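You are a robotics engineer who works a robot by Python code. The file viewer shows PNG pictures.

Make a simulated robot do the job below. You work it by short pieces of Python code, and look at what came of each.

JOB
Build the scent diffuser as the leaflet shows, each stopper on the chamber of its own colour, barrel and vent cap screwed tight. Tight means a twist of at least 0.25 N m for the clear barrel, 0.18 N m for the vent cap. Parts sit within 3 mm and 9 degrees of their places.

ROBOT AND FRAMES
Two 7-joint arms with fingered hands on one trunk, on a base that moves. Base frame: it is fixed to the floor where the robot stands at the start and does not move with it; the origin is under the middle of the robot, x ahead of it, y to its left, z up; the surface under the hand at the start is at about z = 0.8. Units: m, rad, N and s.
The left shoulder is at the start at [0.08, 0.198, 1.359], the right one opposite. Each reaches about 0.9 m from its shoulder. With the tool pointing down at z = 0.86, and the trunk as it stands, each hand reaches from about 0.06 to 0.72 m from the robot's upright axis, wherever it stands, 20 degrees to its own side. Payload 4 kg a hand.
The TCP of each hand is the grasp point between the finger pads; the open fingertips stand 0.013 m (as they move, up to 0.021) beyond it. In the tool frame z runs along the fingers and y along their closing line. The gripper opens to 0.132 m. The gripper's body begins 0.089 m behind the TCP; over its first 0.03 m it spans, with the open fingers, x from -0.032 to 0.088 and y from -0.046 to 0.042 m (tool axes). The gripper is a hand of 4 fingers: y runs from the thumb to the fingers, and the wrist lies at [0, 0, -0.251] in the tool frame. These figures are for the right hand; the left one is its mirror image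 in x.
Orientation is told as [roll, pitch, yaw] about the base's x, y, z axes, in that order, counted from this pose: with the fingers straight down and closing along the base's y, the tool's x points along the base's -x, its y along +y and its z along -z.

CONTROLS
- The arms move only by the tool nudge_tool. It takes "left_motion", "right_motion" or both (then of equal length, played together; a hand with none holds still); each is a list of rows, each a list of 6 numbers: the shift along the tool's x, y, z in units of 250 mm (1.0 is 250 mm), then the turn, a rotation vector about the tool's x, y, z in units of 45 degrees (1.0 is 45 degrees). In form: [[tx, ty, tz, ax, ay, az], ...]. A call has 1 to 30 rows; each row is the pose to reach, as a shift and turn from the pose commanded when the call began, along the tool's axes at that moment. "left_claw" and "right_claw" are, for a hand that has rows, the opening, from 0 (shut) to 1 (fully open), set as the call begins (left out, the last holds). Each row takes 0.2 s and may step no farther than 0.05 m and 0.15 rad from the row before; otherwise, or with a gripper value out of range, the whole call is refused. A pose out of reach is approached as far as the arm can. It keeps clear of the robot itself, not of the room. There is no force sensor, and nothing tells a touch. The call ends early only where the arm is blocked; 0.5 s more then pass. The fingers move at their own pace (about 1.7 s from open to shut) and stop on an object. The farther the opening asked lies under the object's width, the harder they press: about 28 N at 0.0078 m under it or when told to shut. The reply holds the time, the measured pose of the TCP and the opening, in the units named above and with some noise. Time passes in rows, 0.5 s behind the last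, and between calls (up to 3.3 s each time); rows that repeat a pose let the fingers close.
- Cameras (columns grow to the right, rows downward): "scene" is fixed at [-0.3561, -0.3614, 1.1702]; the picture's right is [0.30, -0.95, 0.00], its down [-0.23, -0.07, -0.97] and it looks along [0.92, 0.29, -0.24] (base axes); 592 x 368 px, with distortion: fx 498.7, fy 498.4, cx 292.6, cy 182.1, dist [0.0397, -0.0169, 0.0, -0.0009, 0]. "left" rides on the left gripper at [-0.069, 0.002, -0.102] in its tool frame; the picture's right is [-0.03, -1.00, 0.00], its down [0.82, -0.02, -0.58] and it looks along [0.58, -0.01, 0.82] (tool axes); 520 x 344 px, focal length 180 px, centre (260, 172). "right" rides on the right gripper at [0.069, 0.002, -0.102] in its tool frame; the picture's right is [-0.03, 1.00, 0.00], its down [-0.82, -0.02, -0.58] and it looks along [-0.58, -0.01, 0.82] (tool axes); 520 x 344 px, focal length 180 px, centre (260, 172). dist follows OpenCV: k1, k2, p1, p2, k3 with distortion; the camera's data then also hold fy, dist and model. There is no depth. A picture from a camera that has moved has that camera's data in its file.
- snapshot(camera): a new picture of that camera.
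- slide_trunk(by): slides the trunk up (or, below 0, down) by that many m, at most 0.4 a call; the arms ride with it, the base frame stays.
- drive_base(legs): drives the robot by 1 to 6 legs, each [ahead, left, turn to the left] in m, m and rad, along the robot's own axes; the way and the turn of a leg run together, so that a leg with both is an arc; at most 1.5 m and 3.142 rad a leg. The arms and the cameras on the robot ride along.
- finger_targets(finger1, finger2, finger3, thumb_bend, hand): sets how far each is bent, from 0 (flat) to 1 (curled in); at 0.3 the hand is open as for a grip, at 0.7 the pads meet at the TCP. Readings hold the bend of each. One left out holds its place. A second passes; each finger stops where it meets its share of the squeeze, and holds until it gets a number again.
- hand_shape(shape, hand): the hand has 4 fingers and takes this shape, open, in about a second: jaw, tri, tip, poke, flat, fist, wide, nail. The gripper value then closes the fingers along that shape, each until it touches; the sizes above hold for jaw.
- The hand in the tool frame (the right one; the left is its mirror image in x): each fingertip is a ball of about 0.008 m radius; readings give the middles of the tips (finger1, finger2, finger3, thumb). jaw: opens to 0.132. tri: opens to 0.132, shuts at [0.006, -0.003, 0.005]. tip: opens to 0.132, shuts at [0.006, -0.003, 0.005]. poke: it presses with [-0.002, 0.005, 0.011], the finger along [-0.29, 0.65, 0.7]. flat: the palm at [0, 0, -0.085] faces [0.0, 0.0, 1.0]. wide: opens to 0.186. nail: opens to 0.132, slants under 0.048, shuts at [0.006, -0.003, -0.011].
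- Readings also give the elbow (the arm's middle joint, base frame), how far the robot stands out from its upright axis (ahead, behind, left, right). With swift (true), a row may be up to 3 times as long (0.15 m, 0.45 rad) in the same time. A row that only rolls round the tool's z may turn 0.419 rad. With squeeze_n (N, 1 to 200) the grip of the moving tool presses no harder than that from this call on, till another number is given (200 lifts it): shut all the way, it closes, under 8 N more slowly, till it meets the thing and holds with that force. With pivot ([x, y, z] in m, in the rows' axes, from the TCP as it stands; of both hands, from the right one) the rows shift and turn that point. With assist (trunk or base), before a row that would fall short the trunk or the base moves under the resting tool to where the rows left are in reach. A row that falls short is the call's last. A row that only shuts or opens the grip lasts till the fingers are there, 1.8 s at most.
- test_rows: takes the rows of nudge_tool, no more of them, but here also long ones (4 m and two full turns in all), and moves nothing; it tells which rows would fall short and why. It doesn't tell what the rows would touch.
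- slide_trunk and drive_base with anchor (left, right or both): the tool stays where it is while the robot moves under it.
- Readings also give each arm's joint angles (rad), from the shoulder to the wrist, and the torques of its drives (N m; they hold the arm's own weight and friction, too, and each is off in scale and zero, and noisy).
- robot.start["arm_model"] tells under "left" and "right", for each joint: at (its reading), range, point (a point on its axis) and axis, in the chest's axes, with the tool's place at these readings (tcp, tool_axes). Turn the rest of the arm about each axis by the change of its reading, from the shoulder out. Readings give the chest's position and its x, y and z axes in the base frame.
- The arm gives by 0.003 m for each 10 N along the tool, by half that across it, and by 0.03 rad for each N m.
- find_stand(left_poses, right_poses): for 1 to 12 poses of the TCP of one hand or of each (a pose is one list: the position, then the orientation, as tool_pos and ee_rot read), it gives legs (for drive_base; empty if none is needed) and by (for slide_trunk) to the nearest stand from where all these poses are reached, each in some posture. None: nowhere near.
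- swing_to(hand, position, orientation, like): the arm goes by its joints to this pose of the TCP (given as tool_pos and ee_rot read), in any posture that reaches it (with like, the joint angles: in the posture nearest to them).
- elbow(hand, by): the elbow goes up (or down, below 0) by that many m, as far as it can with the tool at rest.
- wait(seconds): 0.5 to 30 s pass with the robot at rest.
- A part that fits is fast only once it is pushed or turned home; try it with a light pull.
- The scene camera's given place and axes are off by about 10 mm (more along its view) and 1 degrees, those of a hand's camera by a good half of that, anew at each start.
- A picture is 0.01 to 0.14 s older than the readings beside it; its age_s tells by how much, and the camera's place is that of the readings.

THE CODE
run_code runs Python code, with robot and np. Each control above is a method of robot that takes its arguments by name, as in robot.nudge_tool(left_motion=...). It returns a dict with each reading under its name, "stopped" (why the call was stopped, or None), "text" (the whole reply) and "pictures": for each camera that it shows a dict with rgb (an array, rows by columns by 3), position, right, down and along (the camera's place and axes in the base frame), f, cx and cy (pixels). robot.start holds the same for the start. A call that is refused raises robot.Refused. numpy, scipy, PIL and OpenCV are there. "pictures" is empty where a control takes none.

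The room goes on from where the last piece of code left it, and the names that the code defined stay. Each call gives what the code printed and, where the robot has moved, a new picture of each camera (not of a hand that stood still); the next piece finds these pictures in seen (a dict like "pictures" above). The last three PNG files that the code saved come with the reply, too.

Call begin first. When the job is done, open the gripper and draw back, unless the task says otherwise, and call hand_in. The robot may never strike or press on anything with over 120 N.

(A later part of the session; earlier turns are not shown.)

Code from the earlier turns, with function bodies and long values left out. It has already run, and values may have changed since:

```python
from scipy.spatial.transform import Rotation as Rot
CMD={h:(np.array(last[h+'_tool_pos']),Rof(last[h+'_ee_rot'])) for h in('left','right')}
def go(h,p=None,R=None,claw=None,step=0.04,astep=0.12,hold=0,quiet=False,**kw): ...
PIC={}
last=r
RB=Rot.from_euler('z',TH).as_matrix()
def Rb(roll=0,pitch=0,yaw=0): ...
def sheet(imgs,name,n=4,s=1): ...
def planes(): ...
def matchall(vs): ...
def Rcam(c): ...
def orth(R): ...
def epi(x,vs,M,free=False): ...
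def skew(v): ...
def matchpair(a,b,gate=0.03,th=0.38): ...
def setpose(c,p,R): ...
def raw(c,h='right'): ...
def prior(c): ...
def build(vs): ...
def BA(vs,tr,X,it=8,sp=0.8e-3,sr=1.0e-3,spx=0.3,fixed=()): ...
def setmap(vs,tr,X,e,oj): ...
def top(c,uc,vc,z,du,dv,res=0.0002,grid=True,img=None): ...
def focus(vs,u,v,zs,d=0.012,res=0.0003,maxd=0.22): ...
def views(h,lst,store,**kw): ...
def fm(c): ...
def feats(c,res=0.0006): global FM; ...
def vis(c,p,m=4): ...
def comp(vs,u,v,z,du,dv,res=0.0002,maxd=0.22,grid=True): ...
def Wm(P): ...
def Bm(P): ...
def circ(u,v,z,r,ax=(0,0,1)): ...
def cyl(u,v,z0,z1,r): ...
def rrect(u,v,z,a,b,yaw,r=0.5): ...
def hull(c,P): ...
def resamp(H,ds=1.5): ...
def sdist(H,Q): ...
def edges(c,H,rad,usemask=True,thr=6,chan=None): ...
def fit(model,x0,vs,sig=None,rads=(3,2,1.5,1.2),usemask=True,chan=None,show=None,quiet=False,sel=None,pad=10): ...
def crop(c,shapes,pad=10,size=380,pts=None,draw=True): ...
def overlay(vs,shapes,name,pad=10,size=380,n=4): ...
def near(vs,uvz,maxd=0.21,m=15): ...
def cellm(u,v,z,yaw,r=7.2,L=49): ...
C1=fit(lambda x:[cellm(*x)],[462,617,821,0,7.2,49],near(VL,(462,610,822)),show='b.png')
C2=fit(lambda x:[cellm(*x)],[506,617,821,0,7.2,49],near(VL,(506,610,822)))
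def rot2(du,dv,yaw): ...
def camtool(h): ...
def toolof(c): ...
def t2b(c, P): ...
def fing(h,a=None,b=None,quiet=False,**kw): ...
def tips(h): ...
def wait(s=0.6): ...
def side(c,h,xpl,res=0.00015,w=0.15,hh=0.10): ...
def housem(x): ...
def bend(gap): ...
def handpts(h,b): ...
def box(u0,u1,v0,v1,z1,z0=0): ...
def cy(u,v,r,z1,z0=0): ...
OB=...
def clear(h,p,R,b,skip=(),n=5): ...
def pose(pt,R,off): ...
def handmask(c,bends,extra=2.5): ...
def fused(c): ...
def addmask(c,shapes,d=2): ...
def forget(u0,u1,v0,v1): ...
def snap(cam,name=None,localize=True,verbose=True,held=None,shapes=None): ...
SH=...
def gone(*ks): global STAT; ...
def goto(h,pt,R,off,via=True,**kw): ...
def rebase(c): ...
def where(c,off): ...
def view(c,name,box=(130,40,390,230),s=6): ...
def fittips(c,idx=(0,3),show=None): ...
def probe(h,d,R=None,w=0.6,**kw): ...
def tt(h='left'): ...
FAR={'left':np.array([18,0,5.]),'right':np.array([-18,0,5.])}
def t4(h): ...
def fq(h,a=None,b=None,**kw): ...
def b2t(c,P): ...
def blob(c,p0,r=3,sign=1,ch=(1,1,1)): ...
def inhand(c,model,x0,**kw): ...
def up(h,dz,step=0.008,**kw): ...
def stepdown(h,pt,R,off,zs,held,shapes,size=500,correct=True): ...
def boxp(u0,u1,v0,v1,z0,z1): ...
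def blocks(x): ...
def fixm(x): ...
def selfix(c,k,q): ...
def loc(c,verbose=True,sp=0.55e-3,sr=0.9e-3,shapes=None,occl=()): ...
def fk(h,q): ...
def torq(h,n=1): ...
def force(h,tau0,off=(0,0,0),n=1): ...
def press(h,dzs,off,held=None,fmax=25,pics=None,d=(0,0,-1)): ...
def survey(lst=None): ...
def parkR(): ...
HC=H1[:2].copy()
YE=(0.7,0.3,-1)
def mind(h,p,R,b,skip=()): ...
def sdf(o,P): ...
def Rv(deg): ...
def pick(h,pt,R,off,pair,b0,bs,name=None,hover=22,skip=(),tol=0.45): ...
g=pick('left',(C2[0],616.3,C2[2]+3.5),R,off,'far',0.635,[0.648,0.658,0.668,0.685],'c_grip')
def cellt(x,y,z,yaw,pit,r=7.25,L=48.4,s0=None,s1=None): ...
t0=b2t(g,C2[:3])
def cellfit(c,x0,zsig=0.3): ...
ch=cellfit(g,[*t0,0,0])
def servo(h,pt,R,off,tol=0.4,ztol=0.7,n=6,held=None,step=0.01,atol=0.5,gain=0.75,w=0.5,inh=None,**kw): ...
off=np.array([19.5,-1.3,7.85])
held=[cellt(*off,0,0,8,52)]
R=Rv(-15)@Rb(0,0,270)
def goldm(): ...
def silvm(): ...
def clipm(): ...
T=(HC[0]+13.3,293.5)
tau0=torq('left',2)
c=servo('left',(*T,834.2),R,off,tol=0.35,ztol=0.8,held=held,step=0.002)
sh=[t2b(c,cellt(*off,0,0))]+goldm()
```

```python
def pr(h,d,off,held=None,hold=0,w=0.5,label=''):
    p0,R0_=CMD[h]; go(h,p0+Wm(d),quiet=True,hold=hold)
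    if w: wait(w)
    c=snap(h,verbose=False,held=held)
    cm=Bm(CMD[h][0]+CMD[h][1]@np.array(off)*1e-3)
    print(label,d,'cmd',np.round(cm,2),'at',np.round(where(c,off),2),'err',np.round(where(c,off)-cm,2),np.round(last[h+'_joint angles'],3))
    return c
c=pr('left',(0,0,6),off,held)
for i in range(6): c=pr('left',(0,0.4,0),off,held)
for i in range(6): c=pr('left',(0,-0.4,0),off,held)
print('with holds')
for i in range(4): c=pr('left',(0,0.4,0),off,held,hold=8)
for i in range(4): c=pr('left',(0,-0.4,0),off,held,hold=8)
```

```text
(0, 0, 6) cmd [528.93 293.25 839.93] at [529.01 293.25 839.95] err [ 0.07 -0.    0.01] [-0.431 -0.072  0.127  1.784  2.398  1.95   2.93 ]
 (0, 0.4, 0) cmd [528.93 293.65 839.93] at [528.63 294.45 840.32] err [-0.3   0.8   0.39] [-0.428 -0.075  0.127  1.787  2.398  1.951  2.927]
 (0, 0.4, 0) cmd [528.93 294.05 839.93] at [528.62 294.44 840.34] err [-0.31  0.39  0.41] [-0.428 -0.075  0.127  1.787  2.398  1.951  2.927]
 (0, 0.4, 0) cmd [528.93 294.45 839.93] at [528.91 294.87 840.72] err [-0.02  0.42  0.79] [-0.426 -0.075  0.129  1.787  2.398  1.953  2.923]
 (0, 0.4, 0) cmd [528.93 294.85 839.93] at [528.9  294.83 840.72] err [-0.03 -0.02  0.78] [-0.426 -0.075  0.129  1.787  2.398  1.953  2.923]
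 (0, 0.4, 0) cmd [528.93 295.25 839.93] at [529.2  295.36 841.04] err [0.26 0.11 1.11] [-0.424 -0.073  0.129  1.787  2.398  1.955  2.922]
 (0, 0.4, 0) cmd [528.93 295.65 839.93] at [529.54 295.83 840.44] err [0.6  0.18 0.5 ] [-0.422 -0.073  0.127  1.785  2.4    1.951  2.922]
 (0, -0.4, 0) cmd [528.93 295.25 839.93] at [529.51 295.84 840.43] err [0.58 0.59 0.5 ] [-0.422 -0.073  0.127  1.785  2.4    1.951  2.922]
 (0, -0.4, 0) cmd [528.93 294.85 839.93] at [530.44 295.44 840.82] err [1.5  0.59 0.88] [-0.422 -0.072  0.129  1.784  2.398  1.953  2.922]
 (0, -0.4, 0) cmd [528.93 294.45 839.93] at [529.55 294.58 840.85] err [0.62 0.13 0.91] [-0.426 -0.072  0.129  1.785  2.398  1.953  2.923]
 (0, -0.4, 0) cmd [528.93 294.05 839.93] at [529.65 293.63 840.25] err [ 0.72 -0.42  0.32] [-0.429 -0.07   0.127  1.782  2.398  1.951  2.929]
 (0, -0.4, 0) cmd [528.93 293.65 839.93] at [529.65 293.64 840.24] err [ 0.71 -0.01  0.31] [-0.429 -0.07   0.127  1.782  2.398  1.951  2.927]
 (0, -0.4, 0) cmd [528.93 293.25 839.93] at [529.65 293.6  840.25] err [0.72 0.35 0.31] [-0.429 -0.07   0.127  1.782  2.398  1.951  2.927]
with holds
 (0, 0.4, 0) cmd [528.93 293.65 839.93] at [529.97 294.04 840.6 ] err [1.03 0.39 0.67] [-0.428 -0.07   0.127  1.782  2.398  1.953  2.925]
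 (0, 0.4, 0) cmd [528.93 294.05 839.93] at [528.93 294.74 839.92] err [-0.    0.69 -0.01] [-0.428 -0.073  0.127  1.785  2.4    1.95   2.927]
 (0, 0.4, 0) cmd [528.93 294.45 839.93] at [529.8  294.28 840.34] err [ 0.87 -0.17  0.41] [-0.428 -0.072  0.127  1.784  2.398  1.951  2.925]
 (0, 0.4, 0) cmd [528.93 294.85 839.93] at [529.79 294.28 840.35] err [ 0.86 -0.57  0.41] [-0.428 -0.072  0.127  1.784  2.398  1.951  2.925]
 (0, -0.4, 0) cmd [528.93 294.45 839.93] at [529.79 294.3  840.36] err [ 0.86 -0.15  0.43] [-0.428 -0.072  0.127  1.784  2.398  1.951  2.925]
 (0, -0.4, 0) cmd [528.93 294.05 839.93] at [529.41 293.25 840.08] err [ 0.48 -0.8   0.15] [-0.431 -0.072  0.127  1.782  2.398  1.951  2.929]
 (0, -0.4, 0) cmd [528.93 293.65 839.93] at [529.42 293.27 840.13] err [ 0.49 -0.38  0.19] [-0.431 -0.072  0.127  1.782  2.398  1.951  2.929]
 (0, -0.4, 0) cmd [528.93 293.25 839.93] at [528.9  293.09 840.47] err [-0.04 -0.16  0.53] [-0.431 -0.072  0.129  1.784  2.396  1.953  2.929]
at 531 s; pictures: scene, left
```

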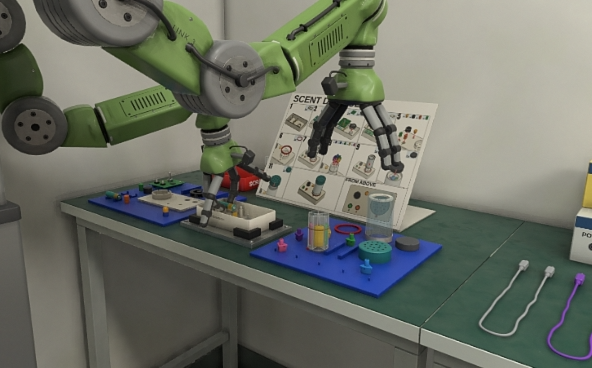

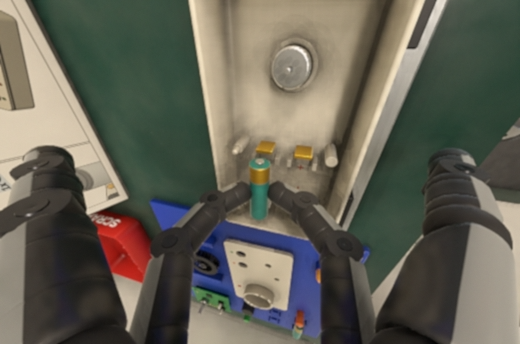

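```python
T=(HC[0]+13.3,293.55)
c=servo('left',(*T,833.7),R,off,tol=0.4,ztol=0.9,held=held,step=0.002,gain=0.5,n=8); print(force('left',tau0,off,2))
for a in (0.668,0.66,0.652,0.645): fq('left',None,a)
c=snap('left',held=held); ca=c
up('left',20,0.005); wait(); c=snap('left')
def seated(u,z=825): return cellm(u,293.65,z,0,7.25,48.4)
sheet([crop(k,[seated(HC[0]+13.5)]+goldm(),size=800) for k in (ca,c)],'a.png',2)
```

```text
servo err [ 1.01 -1.45  0.97] [-0.21  0.07 -0.15]
  servo err [ 0.65 -0.16  0.35] [-0.19  0.04 -0.11]
  servo err [ 0.65 -0.2   0.37] [-0.19  0.04 -0.12]
  servo err [-0.44  0.49 -0.32] [-0.2   0.01 -0.12]
  servo err [-0.45  0.51 -0.28] [-0.2  -0.   -0.12]
  servo err [-0.17  0.96  0.09] [-0.2   0.01 -0.11]
  servo err [-0.07 -0.05  0.46] [-0.19  0.   -0.12]
[-0.4706  0.1913  0.8064]
    [0.0, 0.66, 0.66, 0.26] [[-18.6, 105.6, -13.8], [17.9, 14.5, 4.0], [18.0, -15.2, 4.8], [-17.9, -101.1, -10.7]] gaps near 190.7 far 13.7
    [0.0, 0.66, 0.66, 0.26] [[-18.6, 105.6, -13.8], [17.9, 14.5, 4.0], [18.0, -15.2, 4.8], [-17.9, -101.1, -10.7]] gaps near 190.7 far 13.7
    [0.0, 0.65, 0.65, 0.26] [[-18.6, 105.6, -13.8], [18.8, 16.0, 5.0], [18.8, -15.8, 4.5], [-17.9, -101.1, -10.7]] gaps near 190.7 far 15.8
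    [0.0, 0.64, 0.64, 0.25] [[-18.6, 105.6, -13.8], [18.3, 17.3, 4.4], [17.8, -18.0, 5.7], [-17.9, -101.1, -10.7]] gaps near 190.7 far 19.3
loc left pts 11 / 21 edges 514 / 591 shift [-0.   0.2 -0.6] [-0.1 -0.6 -0.1]
loc left pts 16 / 27 edges 444 / 572 shift [-0.2  0.5 -0.8] [-0.4 -1.6  0.2]
at 549 s; pictures: scene, left, a.png
```

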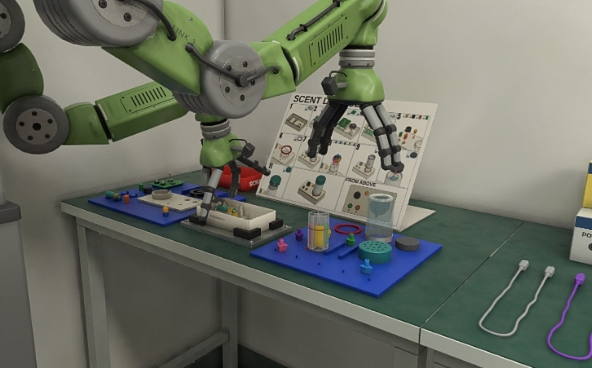

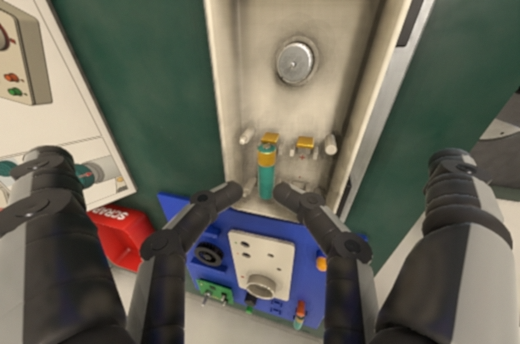

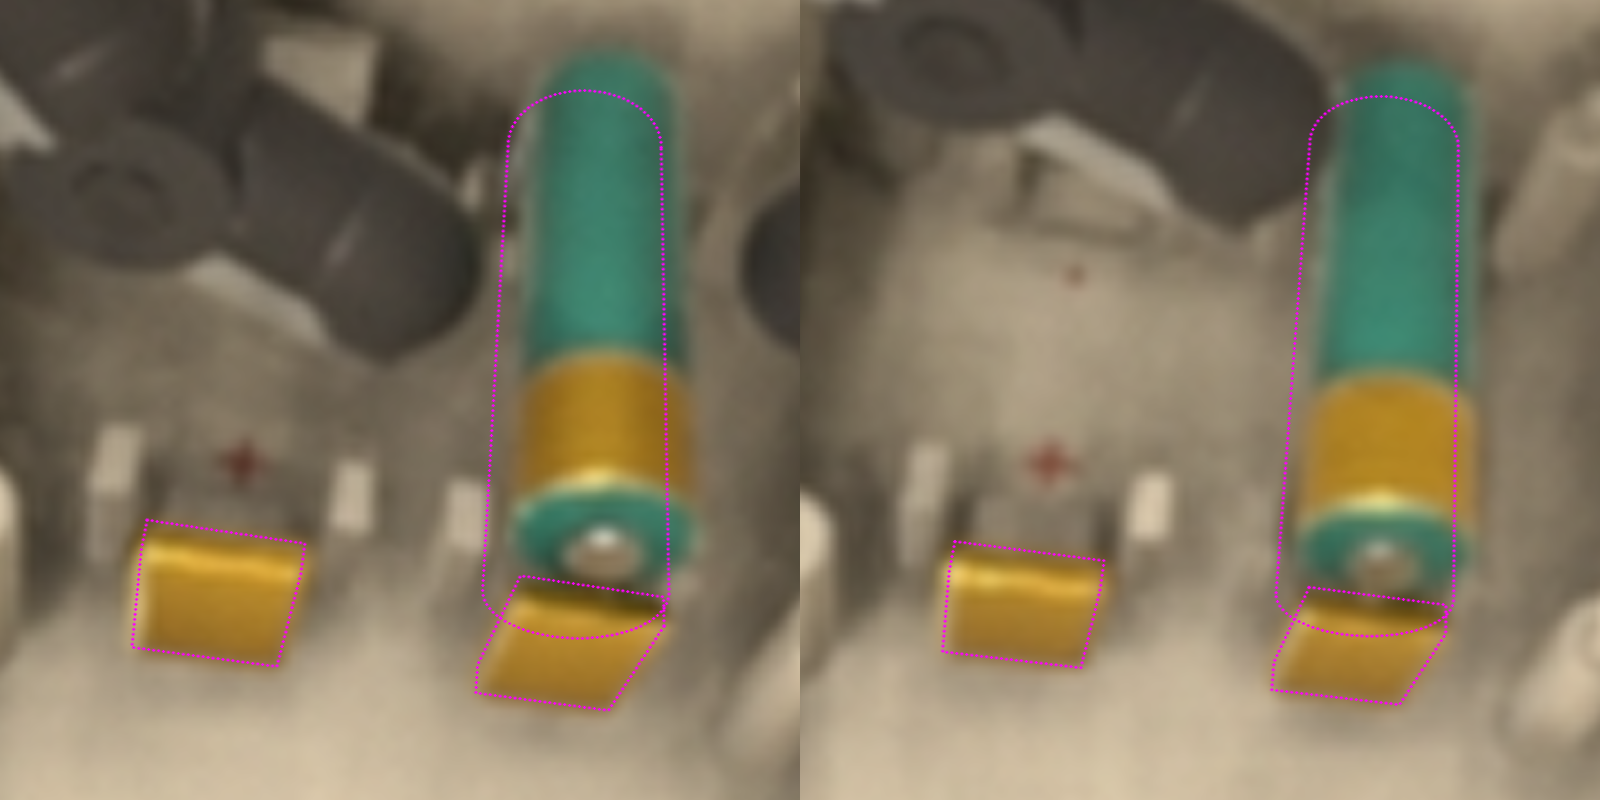

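```python
forget(490,540,262,325)
up('left',35); V=[c]
SH.pop('gold1')
views('left',[((0.535,0.29,0.875),(0,0,180)),((0.52,0.31,0.875),(0,0,100)),((0.55,0.29,0.875),(0,-15,180))],V,verbose=False)
def cellb(x): return cellt(x[0],x[1],x[2],90+x[3],0) @ np.eye(3) if False else np.vstack([circ(*(np.array(x[:3])+s*24.2*ax(x)),7.25,ax(x)) for s in(1,-1)])
def ax(x): return np.array([-np.sin(np.radians(x[3])),np.cos(np.radians(x[3]))*np.cos(np.radians(x[4])),np.sin(np.radians(x[4]))])
x=fit(lambda x:[cellb(x)],[529,293.6,832,0,0],V,show='a.png',pad=25)
```

```text
left uvz [0.5495 0.2892 0.8772] rpy [ -0.2 -15.1 179.6] w 0.1905 err mm [-0.5 -0.8  2.2] deg [ 0.2  0.1 -0.4] q [-0.27  0.25  0.38  1.13  2.08  2.68  0.73]
fit [529.95 293.36 829.72  -0.21  -0.33] n 283 med 0.36
at 565 s; pictures: scene, left, a.png
```

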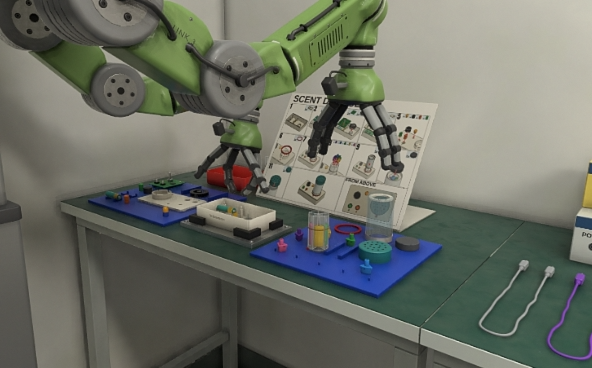

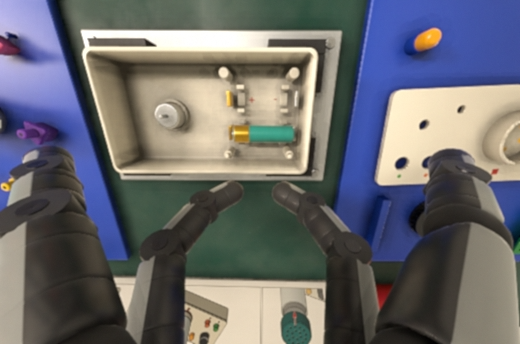

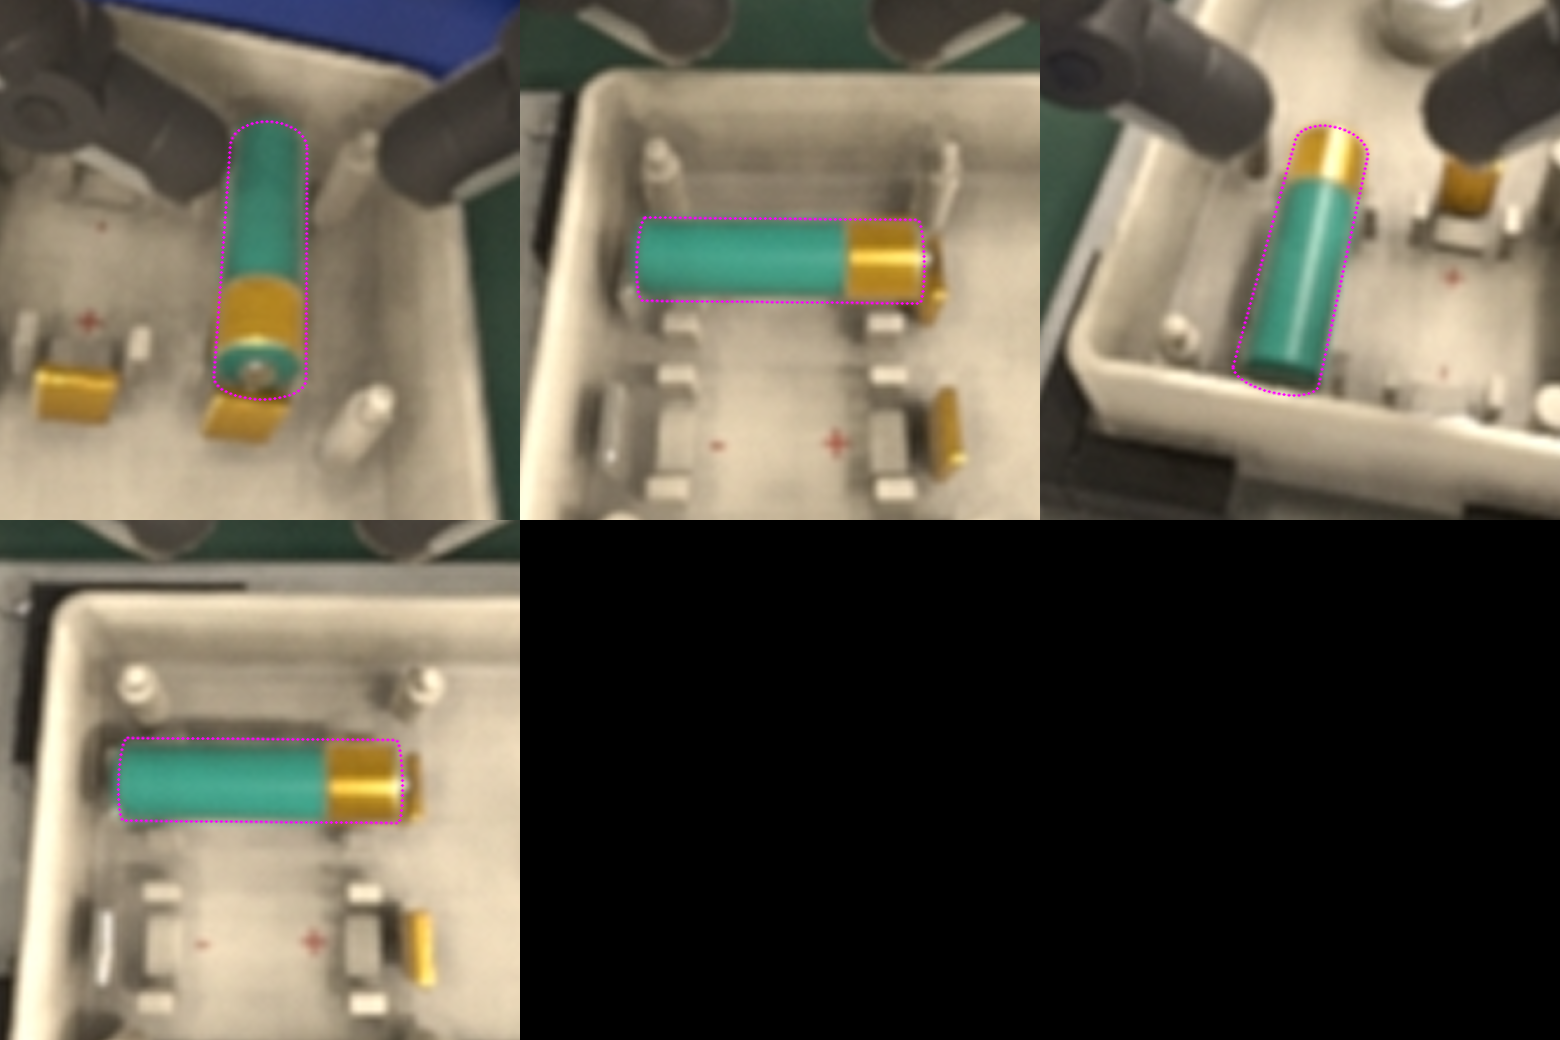

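```python
off=FAR['left']; R=Rb(0,0,180)
clear('left',*pose((529.4,292.5,839),R,off),[0,0.7,0.7,0])
goto('left',(529.4,292.5,872),R,off); fq('left',None,0.68); fq('left',None,0.71)
c=servo('left',(529.6,292.5,849),R,off,tol=0.5,ztol=1)
c=press('left',[2,4,6,8,10,12,14,16],off,fmax=20,pics=lambda c:[seated(HC[0]+13.5)])
```

```text
clear [(4.5, 'wL', 'f3m'), (6.1, 'clip1', 'f2nail'), (6.5, 'clip2', 'f3nail'), (7.7, 'p4', 'f3d'), (8.6, 'gold', 'f2d')]
    [0.0, 0.68, 0.67, 0.26] [[-18.6, 105.6, -13.8], [17.3, 12.1, 4.9], [18.2, -12.1, 5.3], [-17.9, -101.1, -10.7]] gaps near 190.7 far 8.2
    [0.0, 0.71, 0.7, 0.28] [[-18.6, 105.6, -13.8], [18.4, 7.1, 4.4], [17.6, -7.5, 4.4], [-17.9, -101.1, -10.7]] gaps near 190.7 far -1.4
  servo err [ 0.16 -0.24  0.99] [ 0.03  0.02 -0.49]
dz 2 pt [529.6 292.4 847.1] defl [-0.1  0.2 -0.3] F [ 0. -0. -0.] tips [[106.0, -14.0], [7.0, 4.0], [-8.0, 4.0], [-101.0, -11.0]]
dz 4 pt [528.7 292.3 845.4] defl [-1.   0.1 -0.1] F [-0. -0.  4.] tips [[106.0, -14.0], [7.0, 4.0], [-8.0, 4.0], [-101.0, -11.0]]
dz 6 pt [529.5 292.7 844.1] defl [-0.2  0.5  0.6] F [-0. -0.  4.] tips [[106.0, -14.0], [6.0, 4.0], [-6.0, 4.0], [-101.0, -11.0]]
dz 8 pt [529.3 292.7 843.6] defl [-0.4  0.5  2.1] F [-0.  1.  5.] tips [[106.0, -14.0], [7.0, 4.0], [-6.0, 4.0], [-101.0, -11.0]]
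dz 10 pt [530.3 292.7 841.8] defl [0.6 0.5 2.2] F [-0.  0.  5.] tips [[106.0, -14.0], [7.0, 4.0], [-6.0, 4.0], [-101.0, -11.0]]
dz 12 pt [530.6 292.6 839.3] defl [0.9 0.4 1.7] F [1. 0. 4.] tips [[106.0, -14.0], [7.0, 4.0], [-7.0, 4.0], [-101.0, -11.0]]
dz 14 pt [530.9 292.3 838.8] defl [1.2 0.1 3.2] F [-1.  2.  9.] tips [[106.0, -14.0], [5.0, 4.0], [-7.0, 4.0], [-101.0, -11.0]]
dz 16 pt [531.  291.8 838.4] defl [ 1.3 -0.5  4.8] F [-2.  2. 12.] tips [[106.0, -14.0], [6.0, 3.0], [-7.0, 3.0], [-101.0, -11.0]]
at 587 s; pictures: scene, left, a.png
```

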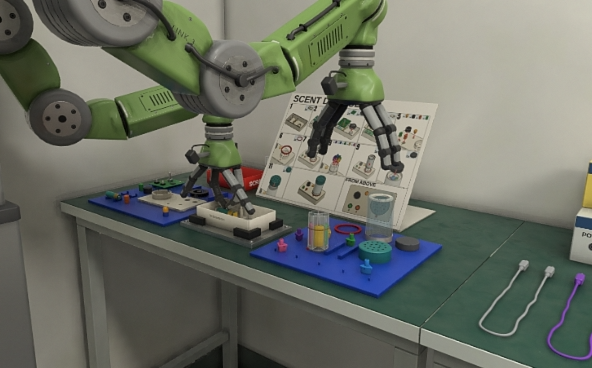

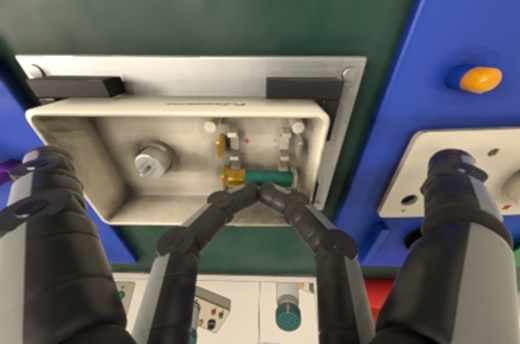

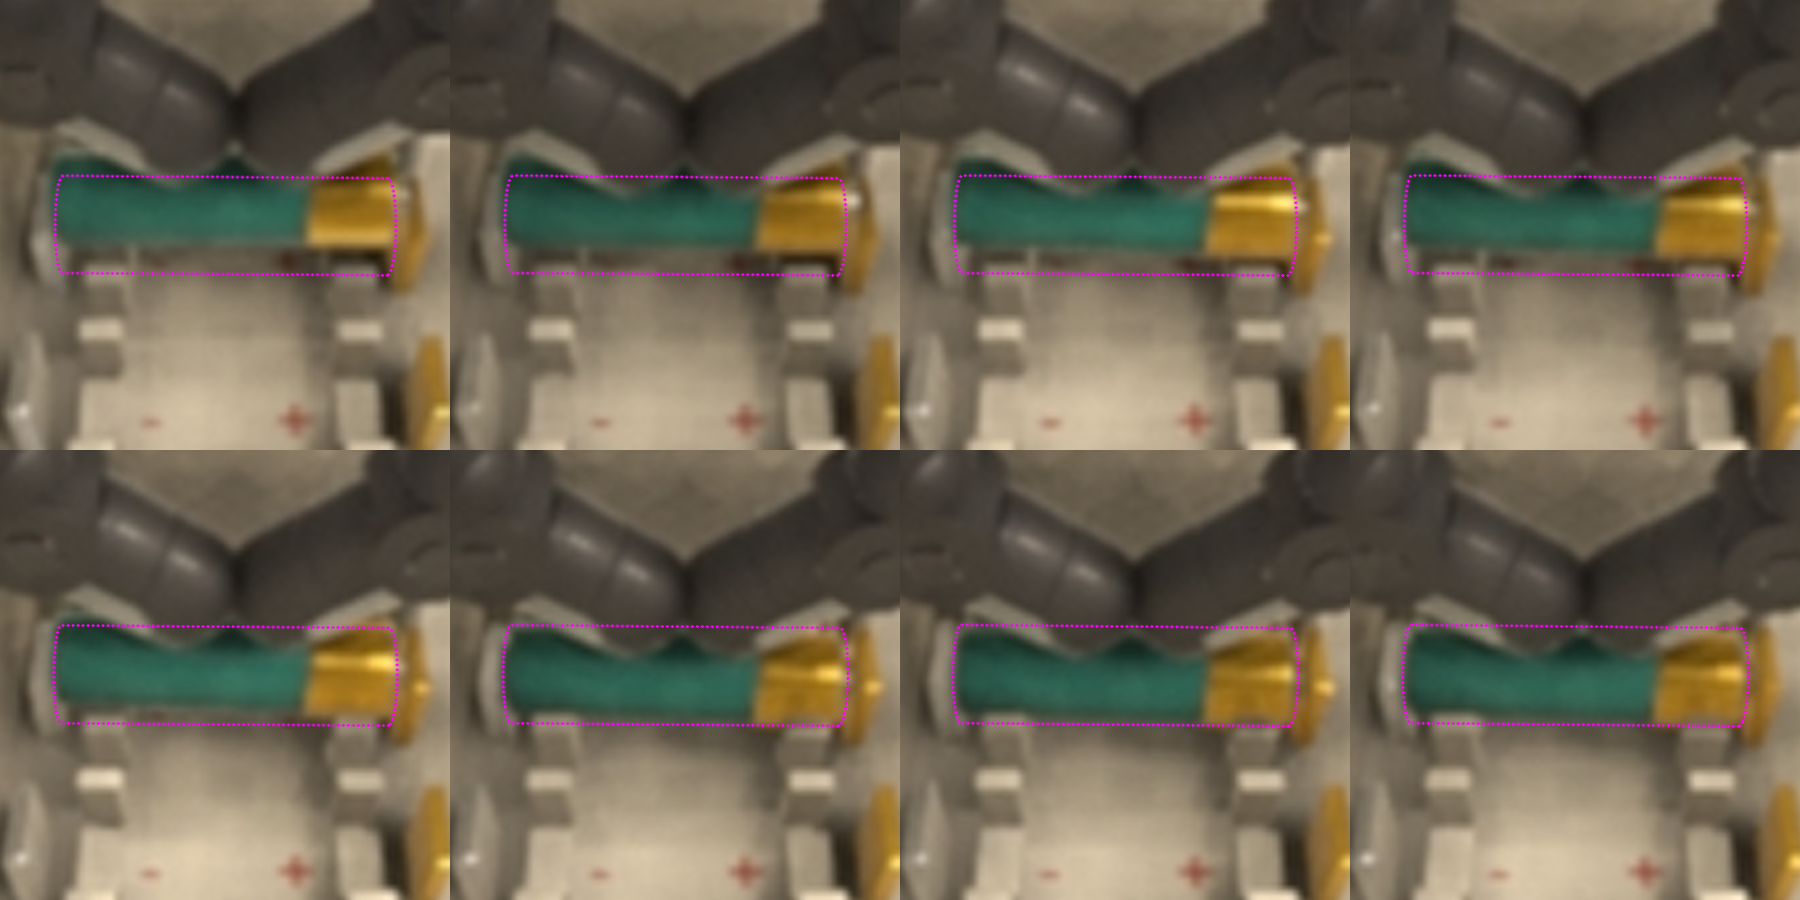

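```python
c=press('left',[2],off,fmax=20); up('left',12,0.003); up('left',30); wait(); c=snap('left')
fit(lambda x:[cellb([x[0],x[1],825,x[2],0])],[529,293.6,0],[c],show='a.png',pad=25)
OB['other']=('h',HC[0]+13.5,825,7.25,268,318)
fing('left',None,0.635,quiet=True)
R=Rb(0,0,270); goto('left',(500,450,900),Rb(0,0,240),off); goto('left',(461,616,880),R,off)
def pick(h,pt,R,off,pair,b0,bs,name=None,hover=22,tol=0.5):
    kw=lambda b:(dict(b=b) if pair=='far' else dict(a=b))
    fing(h,quiet=True,**kw(b0)); 
    goto(h,(pt[0],pt[1],pt[2]+hover+25),R,off,step=0.025)
    c=servo(h,(pt[0],pt[1],pt[2]+hover),R,off,tol=1.0,ztol=1.5,n=3)
    c=servo(h,pt,R,off,tol=tol,n=6,gain=0.6,step=0.005); t4(h); PIC['pre']=c
    for b in bs: fq(h,**kw(b))
    c=snap(h,name); return c
b=bend(20); clear('left',*pose((C1[0],616.3,C1[2]+3.5),R,off),[0,b,b,0],['cell1'])
g=pick('left',(C1[0],616.3,C1[2]+3.7),R,off,'far',0.635,[0.648,0.658,0.668,0.685],'c_grip')
t0=b2t(g,C1[:3]); print(t0); ch=cellfit(g,[*t0,0,0])
gone('cell1'); up('left',8,0.004); up('left',22); wait(); t4('left')
c=snap('left'); ch2=cellfit(c,ch)
sheet([crop(k,[t2b(k,cellt(*ch))],size=700) for k in(g,c)],'b.png',2)
```

```text
dz 2 pt [531.  291.8 838.2] defl [ 1.3 -0.4  6.5] F [ 0. -1.  2.] tips [[106.0, -14.0], [6.0, 3.0], [-7.0, 3.0], [-101.0, -11.0]]
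loc left pts 24 / 33 edges 699 / 926 shift [-0.6 -0.1 -0.8] [-0.8 -0.5  0.3]
fit [528.53 293.48   0.97] n 48 med 0.25
clear [(3.7, 'mat', 'f2nail'), (15.4, 'knob', 'f1d'), (21.1, 'cover', 'f1d'), (24.1, 'pcb', 'f1nail'), (36.1, 'collar', 'f1d')]
  servo err [ 0.44  2.89 -0.97] [-0.04  0.23 -0.14]
  servo err [ 0.11 -1.23  1.25] [-0.01  0.31 -0.11]
  servo err [ 0.39 -0.12 -0.61] [-0.02  0.2  -0.14]
  servo err [ 2.37 -0.43 -1.11] [ 0.02  0.25 -0.17]
  servo err [-1.08 -0.66 -0.27] [ 0.04  0.25 -0.2 ]
  servo err [ 0.1  -0.27  0.13] [ 0.01  0.25 -0.17]
    [0.0, 0.63, 0.63, 0.25] [[-18.6, 105.6, -13.8], [17.7, 19.5, 5.0], [18.9, -18.8, 4.6], [-18.4, -100.9, -11.2]] gaps near 190.5 far 22.3
    [0.0, 0.64, 0.64, 0.25] [[-18.6, 105.6, -13.8], [18.5, 17.9, 3.9], [18.3, -18.3, 4.9], [-18.4, -100.9, -11.2]] gaps near 190.5 far 20.2
    [0.0, 0.65, 0.65, 0.25] [[-18.6, 105.6, -13.8], [17.4, 17.1, 4.9], [17.5, -15.9, 4.6], [-18.4, -100.9, -11.2]] gaps near 190.5 far 17.0
    [0.0, 0.66, 0.66, 0.26] [[-18.6, 105.6, -13.8], [17.7, 15.1, 5.5], [17.9, -15.6, 5.1], [-18.4, -100.9, -11.2]] gaps near 190.5 far 14.7
    [0.0, 0.67, 0.67, 0.26] [[-18.6, 105.6, -13.8], [18.1, 13.4, 5.6], [18.6, -12.1, 6.3], [-18.4, -100.9, -11.2]] gaps near 190.5 far 9.5
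loc left pts 0 / 2 edges 305 / 354 shift [0.3 0.2 0.2] [ 0.3 -0.  -0.1]
[18.9735  0.0362  9.8129]
fit [19.22  0.03  9.85 -0.3  -1.4 ] n 84 med 0.2
    [0.0, 0.66, 0.67, 0.26] [[-18.6, 105.6, -13.8], [18.3, 13.2, 6.8], [18.6, -12.1, 6.3], [-18.4, -100.9, -11.2]] gaps near 190.5 far 9.3
loc left pts 2 / 2 edges 305 / 360 shift [-0.1  0.5 -0.5] [-0.   0.6 -0.1]
fit [18.43 -0.02  9.94 -0.17 -2.61] n 88 med 0.23
at 613 s; pictures: scene, left, a.png, b.png
```

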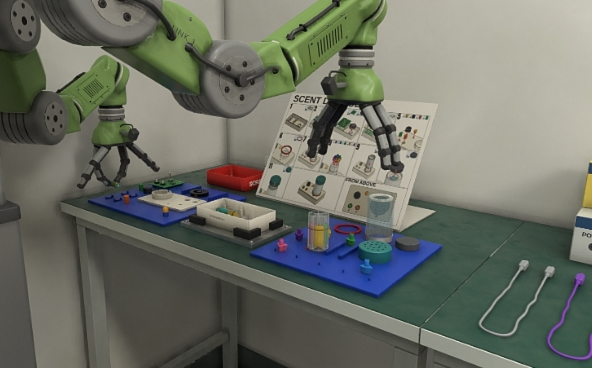

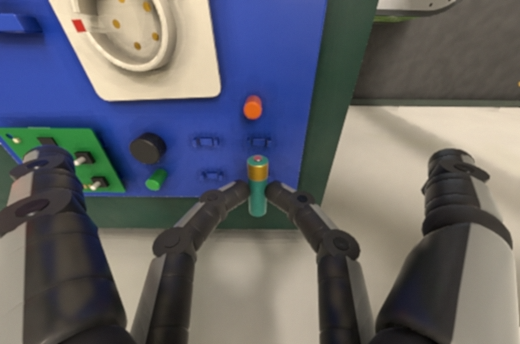

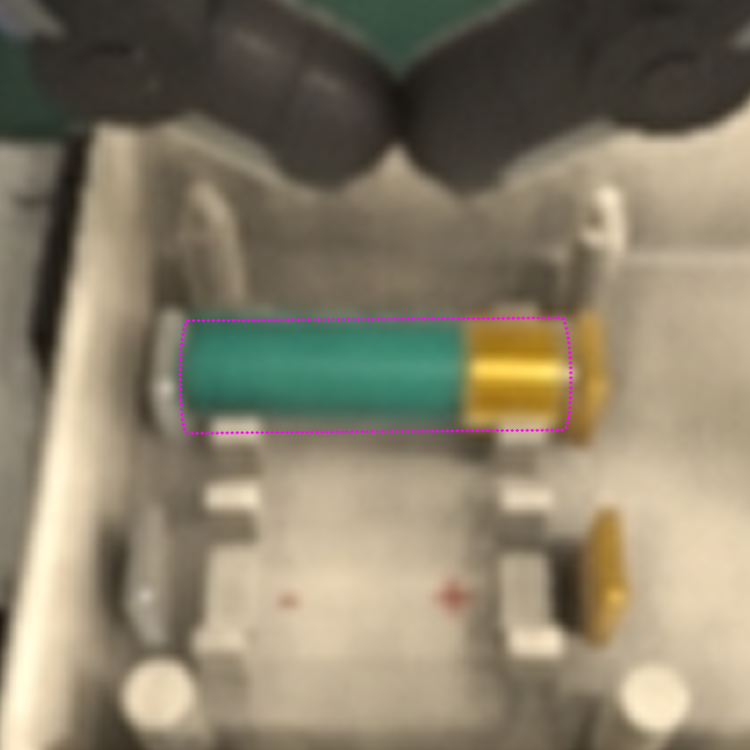

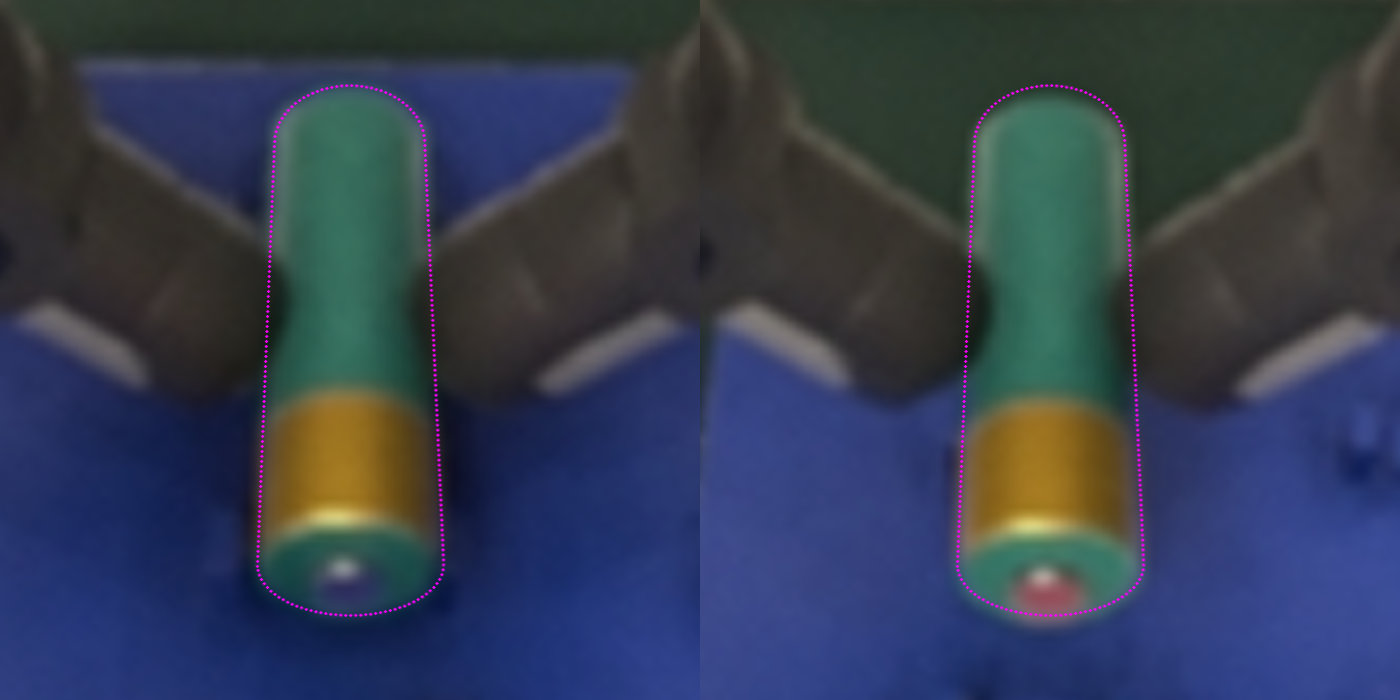

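```python
def cellz(c,x0=19.1):
    x=fit(lambda x:[t2b(c,cellt(x0,x[0],x[1],x[2],x[3],7.1,x[4]))],[0,10.7,0,0,47.8],[c],sig=[5,5,5,1,3],usemask=False,rads=(2.5,1.5,1.2)); return np.array([x0,x[0],x[1]])
off=cellz(c); held=[cellt(*off,0,0,8,52)]
goto('left',(500,540,885),Rb(0,0,270),off)
R=Rv(10)@Rb(0,0,270); T=(HC[0]-13.4,293.55)
goto('left',(*T,890),R,off)
c=servo('left',(*T,862),R,off,tol=1,ztol=1.5,held=held,n=3); off=cellz(c); t4('left')
for z in (837,835,834,833): print(z,mind('left',*pose((*T,z),R,off+[0,0,-1]),[0,bend(16),bend(16),0]))
c=servo('left',(*T,841),R,off,tol=0.5,ztol=1,held=held,gain=0.6); off=cellz(c)
sh=[t2b(c,cellt(*off,0,0))]+goldm()+[seated(HC[0]+13.5)]
sheet([crop(c,sh,size=800),crop(c,sh,size=800,draw=False)],'a.png',2)
```

```text
fit [-0.05 11.04 -0.15  0.02 47.92] n 83 med 0.26
  servo err [-1.71 -1.57  1.49] [ 0.01 -0.09 -0.15]
  servo err [-1.19  0.24 -0.22] [-0.03 -0.09 -0.14]
  servo err [-0.18 -0.29  0.17] [ 0.04 -0.04 -0.17]
fit [ 0.16 11.62  1.21  0.26 46.54] n 68 med 0.21
    [0.0, 0.66, 0.67, 0.26] [[-18.6, 105.6, -13.8], [18.3, 13.2, 6.8], [18.6, -12.1, 6.3], [-18.4, -100.9, -11.2]] gaps near 190.5 far 9.3
837 (2.7, 'wN', 'f3d')
835 (1.2, 'other', 'f2d')
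834 (0.4, 'other', 'f2d')
833 (-0.4, 'other', 'f2d')
  servo err [-0.06  1.82  0.33] [-0.01 -0.08 -0.12]
  servo err [ 0.11  0.23 -0.71] [-0.   -0.06 -0.12]
fit [ 0.28 10.82 -0.36  0.28 47.04] n 73 med 0.36
at 622 s; pictures: scene, left, a.png
```

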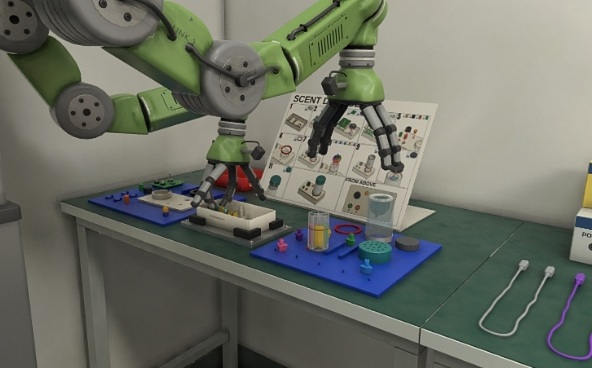

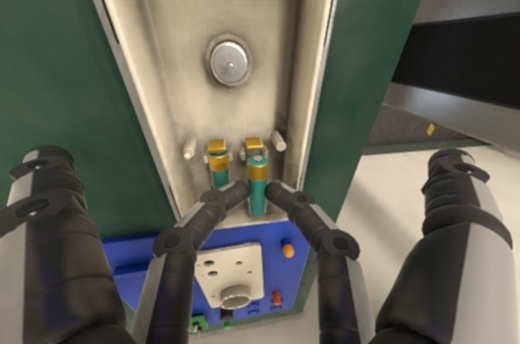

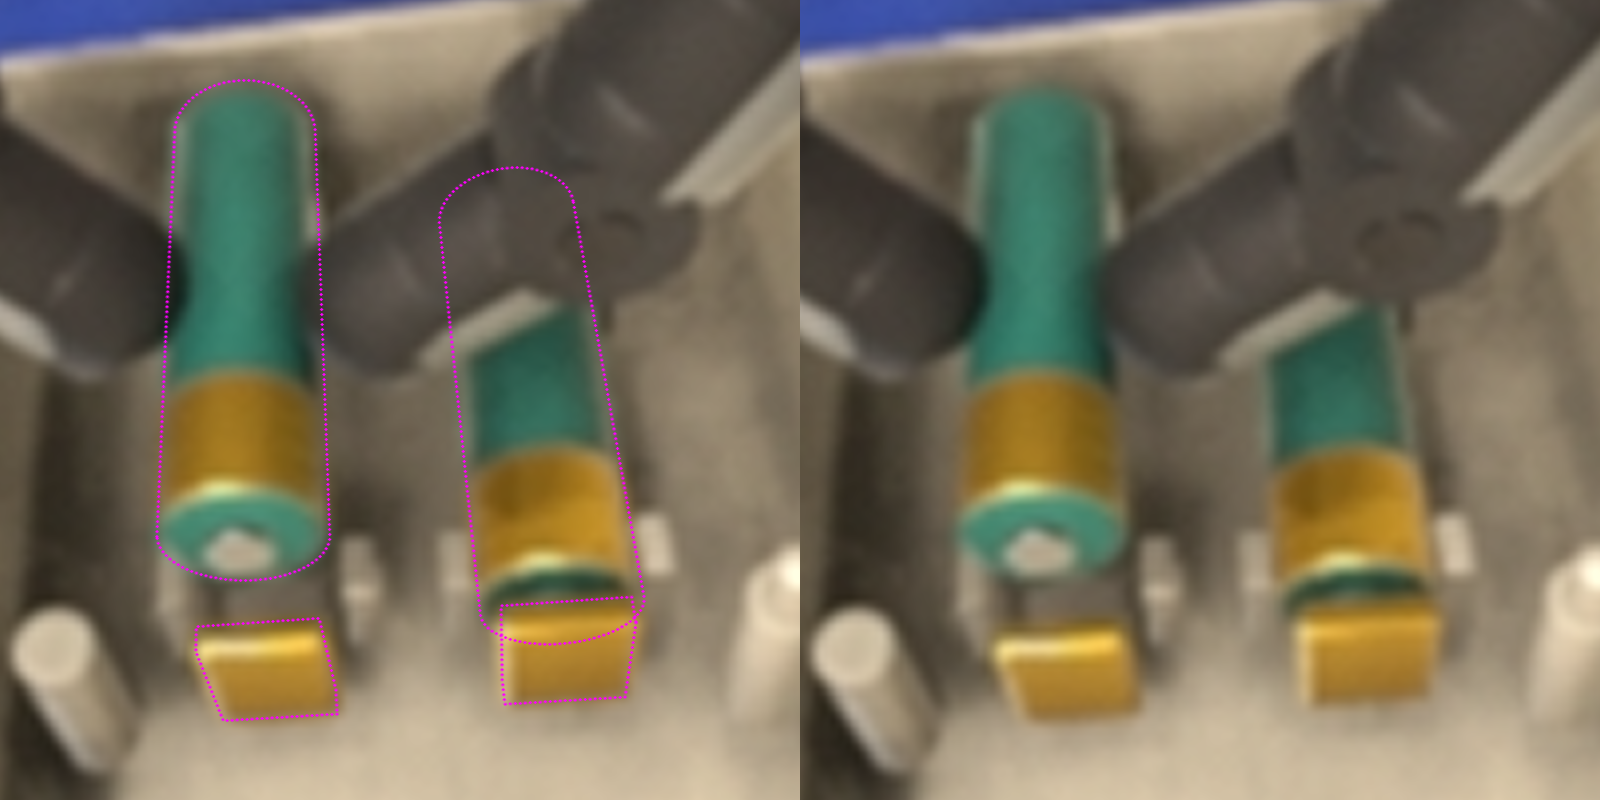

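```python
off=np.array([19.1,0.15,11.0]); tau0=torq('left',2)
c=servo('left',(*T,835.3),R,off,tol=0.4,ztol=0.8,held=held,step=0.002,gain=0.5,n=10); print(force('left',tau0,off,2))
if c['good']:
    for a in (0.668,0.658,0.65): fq('left',None,a)
    ca=snap('left',held=held)
    up('left',20,0.005); wait(); V=[snap('left')]; SH.pop('gold2')
    up('left',25); views('left',[((0.52,0.29,0.88),(0,0,180))],V,verbose=False)
    x=fit(lambda x:[cellb(x)],[502,293.6,830,0,0],V,show='a.png',pad=25)
```

```text
servo err [ 0.07 -0.77  0.29] [ 0.02 -0.08 -0.12]
  servo err [0.66 0.05 0.01] [ 0.02 -0.07 -0.11]
  servo err [ 0.68 -0.01  0.02] [ 0.03 -0.07 -0.11]
  servo err [-0.3   0.04  0.02] [-0.01 -0.04 -0.1 ]
[ 0.3863 -0.2112  0.2106]
    [0.0, 0.66, 0.66, 0.26] [[-18.6, 105.6, -13.8], [18.1, 15.0, 5.6], [18.1, -14.8, 5.2], [-18.4, -100.9, -11.2]] gaps near 190.5 far 13.8
    [0.0, 0.65, 0.65, 0.26] [[-18.6, 105.6, -13.8], [18.0, 17.3, 4.9], [18.3, -15.4, 5.1], [-18.4, -100.9, -11.2]] gaps near 190.5 far 16.7
    [0.0, 0.65, 0.65, 0.26] [[-18.6, 105.6, -13.8], [18.0, 17.3, 4.9], [18.3, -15.4, 5.1], [-18.4, -100.9, -11.2]] gaps near 190.5 far 16.7
loc left pts 3 / 6 edges 654 / 714 shift [-0.6  0.2 -0. ] [-0.1  0.3  0.5]
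loc left pts 3 / 6 edges 610 / 697 shift [ 0.4 -0.1  0.1] [0.2 0.3 0.3]
left uvz [0.5197 0.2885 0.8817] rpy [  0.   -0.3 179.8] w 0.1904 err mm [-0.3 -1.5  1.7] deg [ 0.   0.3 -0.2] q [-0.33 -0.12  0.55  1.45  2.23  2.4   1.  ]
fit [501.8  293.13 830.01   1.47  -1.3 ] n 144 med 0.32
at 644 s; pictures: scene, left, a.png
```

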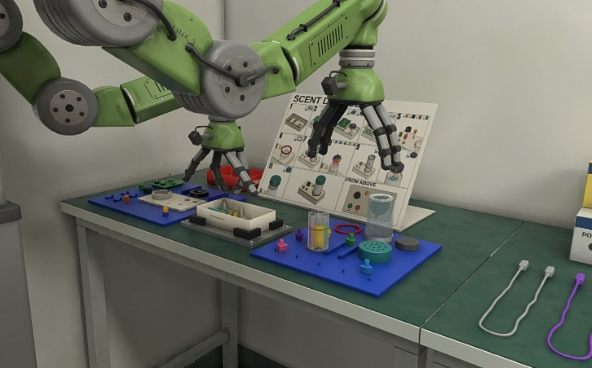

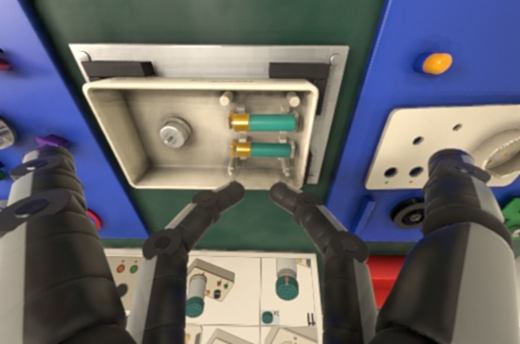

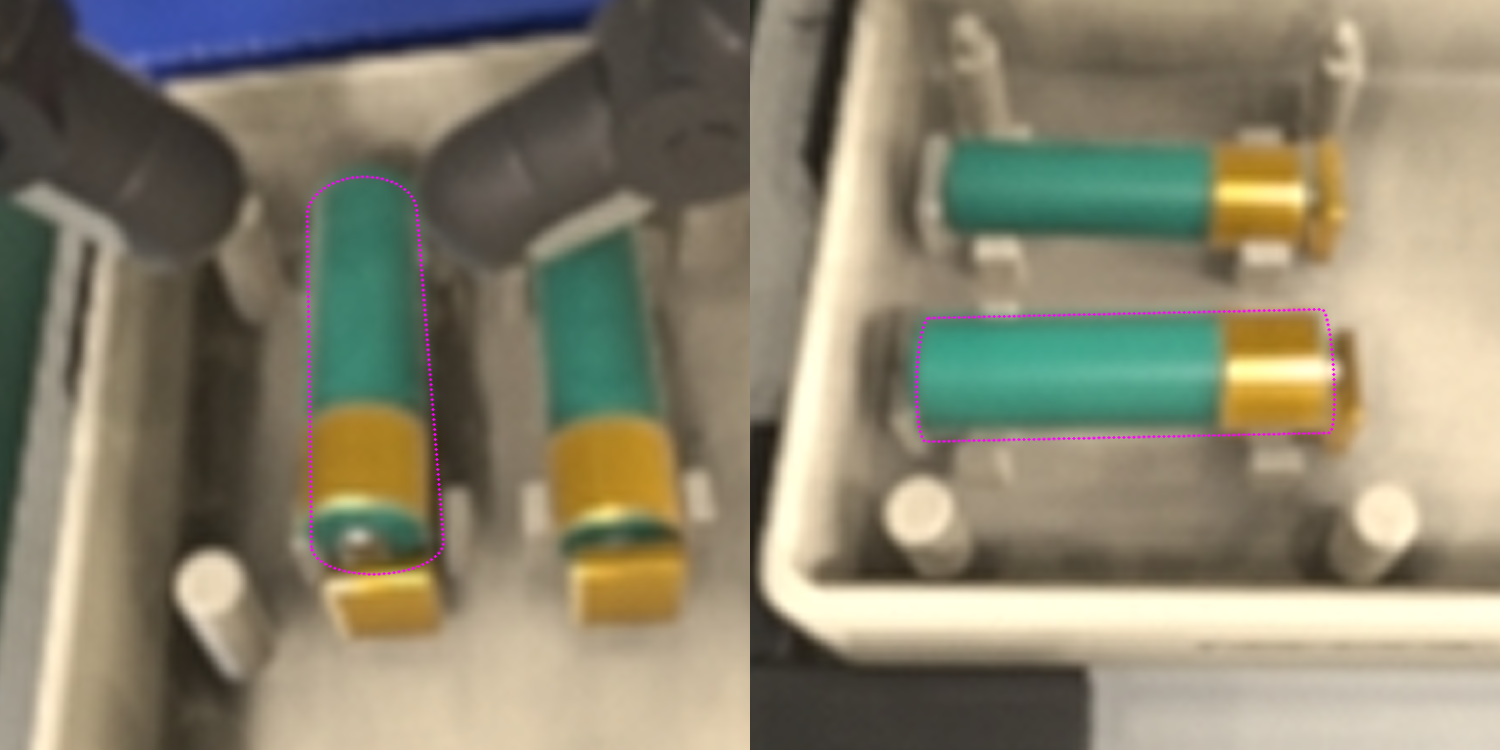

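```python
off=FAR['left']; R=Rb(0,0,180)
clear('left',*pose((501.8,292.5,838),R,off),[0,0.7,0.7,0])
goto('left',(501.8,292.5,872),R,off); fq('left',None,0.68); fq('left',None,0.71)
c=servo('left',(501.6,292.5,849),R,off,tol=0.5,ztol=1)
c=press('left',[3,6,8,10,12,14,16,18],off,fmax=15,pics=lambda c:[seated(HC[0]-13.5)])
up('left',12,0.003); up('left',30); wait(); c=snap('left')
overlay([c],[seated(HC[0]-13.5),seated(HC[0]+13.5)],'b.png',pad=20)
```

```text
clear [(3.4, 'wN', 'f1d'), (3.8, 'wL', 'f3m'), (5.6, 'clip1', 'f2nail'), (5.9, 'clip2', 'f3d'), (7.9, 'gold', 'f2d')]
    [0.0, 0.68, 0.68, 0.26] [[-18.6, 105.6, -13.8], [17.2, 11.8, 4.8], [18.7, -12.3, 4.8], [-18.4, -100.9, -11.2]] gaps near 190.5 far 8.1
    [0.0, 0.7, 0.7, 0.28] [[-18.6, 105.6, -13.8], [17.7, 7.2, 4.6], [18.1, -7.9, 4.8], [-18.4, -100.9, -11.2]] gaps near 190.5 far -0.9
  servo err [-0.55  0.21 -0.  ] [-0.04  0.02 -0.21]
  servo err [-0.53  0.21  0.01] [-0.04  0.03 -0.21]
  servo err [ 0.31 -1.07 -0.1 ] [ 0.01  0.05 -0.21]
  servo err [ 1.12  0.14 -0.2 ] [ 0.02  0.05 -0.19]
  servo err [ 0.26 -0.11 -0.24] [ 0.03  0.06 -0.21]
dz 3 pt [501.4 293.  846.2] defl [-0.4  0.7  0.4] F [ 0. -0. -0.] tips [[106.0, -14.0], [7.0, 5.0], [-8.0, 5.0], [-101.0, -11.0]]
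dz 6 pt [501.5 291.7 844.5] defl [-0.3 -0.7  1.6] F [-0. -0.  4.] tips [[106.0, -14.0], [6.0, 4.0], [-7.0, 4.0], [-101.0, -11.0]]
dz 8 pt [502.  291.4 843.5] defl [ 0.2 -1.   2.5] F [ 0. -0.  7.] tips [[106.0, -14.0], [6.0, 4.0], [-7.0, 4.0], [-101.0, -11.0]]
dz 10 pt [501.9 291.7 840.7] defl [ 0.2 -0.6  1.8] F [ 0. -1.  5.] tips [[106.0, -14.0], [6.0, 4.0], [-7.0, 4.0], [-101.0, -11.0]]
dz 12 pt [501.7 291.8 839.8] defl [-0.  -0.5  2.8] F [ 1. -1.  5.] tips [[106.0, -14.0], [6.0, 4.0], [-7.0, 4.0], [-101.0, -11.0]]
dz 14 pt [502.1 291.5 839.2] defl [ 0.3 -0.9  4.2] F [-0.  0.  7.] tips [[106.0, -14.0], [6.0, 4.0], [-7.0, 4.0], [-101.0, -11.0]]
dz 16 pt [502.3 291.5 838.8] defl [ 0.5 -0.8  5.8] F [-1.  0. 12.] tips [[106.0, -14.0], [6.0, 4.0], [-7.0, 4.0], [-101.0, -11.0]]
dz 18 pt [502.3 291.3 838.5] defl [ 0.5 -1.1  7.4] F [-2.  1. 18.] tips [[106.0, -14.0], [6.0, 4.0], [-7.0, 4.0], [-101.0, -11.0]]
loc left pts 25 / 35 edges 605 / 700 shift [-0.9  0.6 -0. ] [-0.8 -0.3  0.7]
at 682 s; pictures: scene, left, a.png, b.png
```

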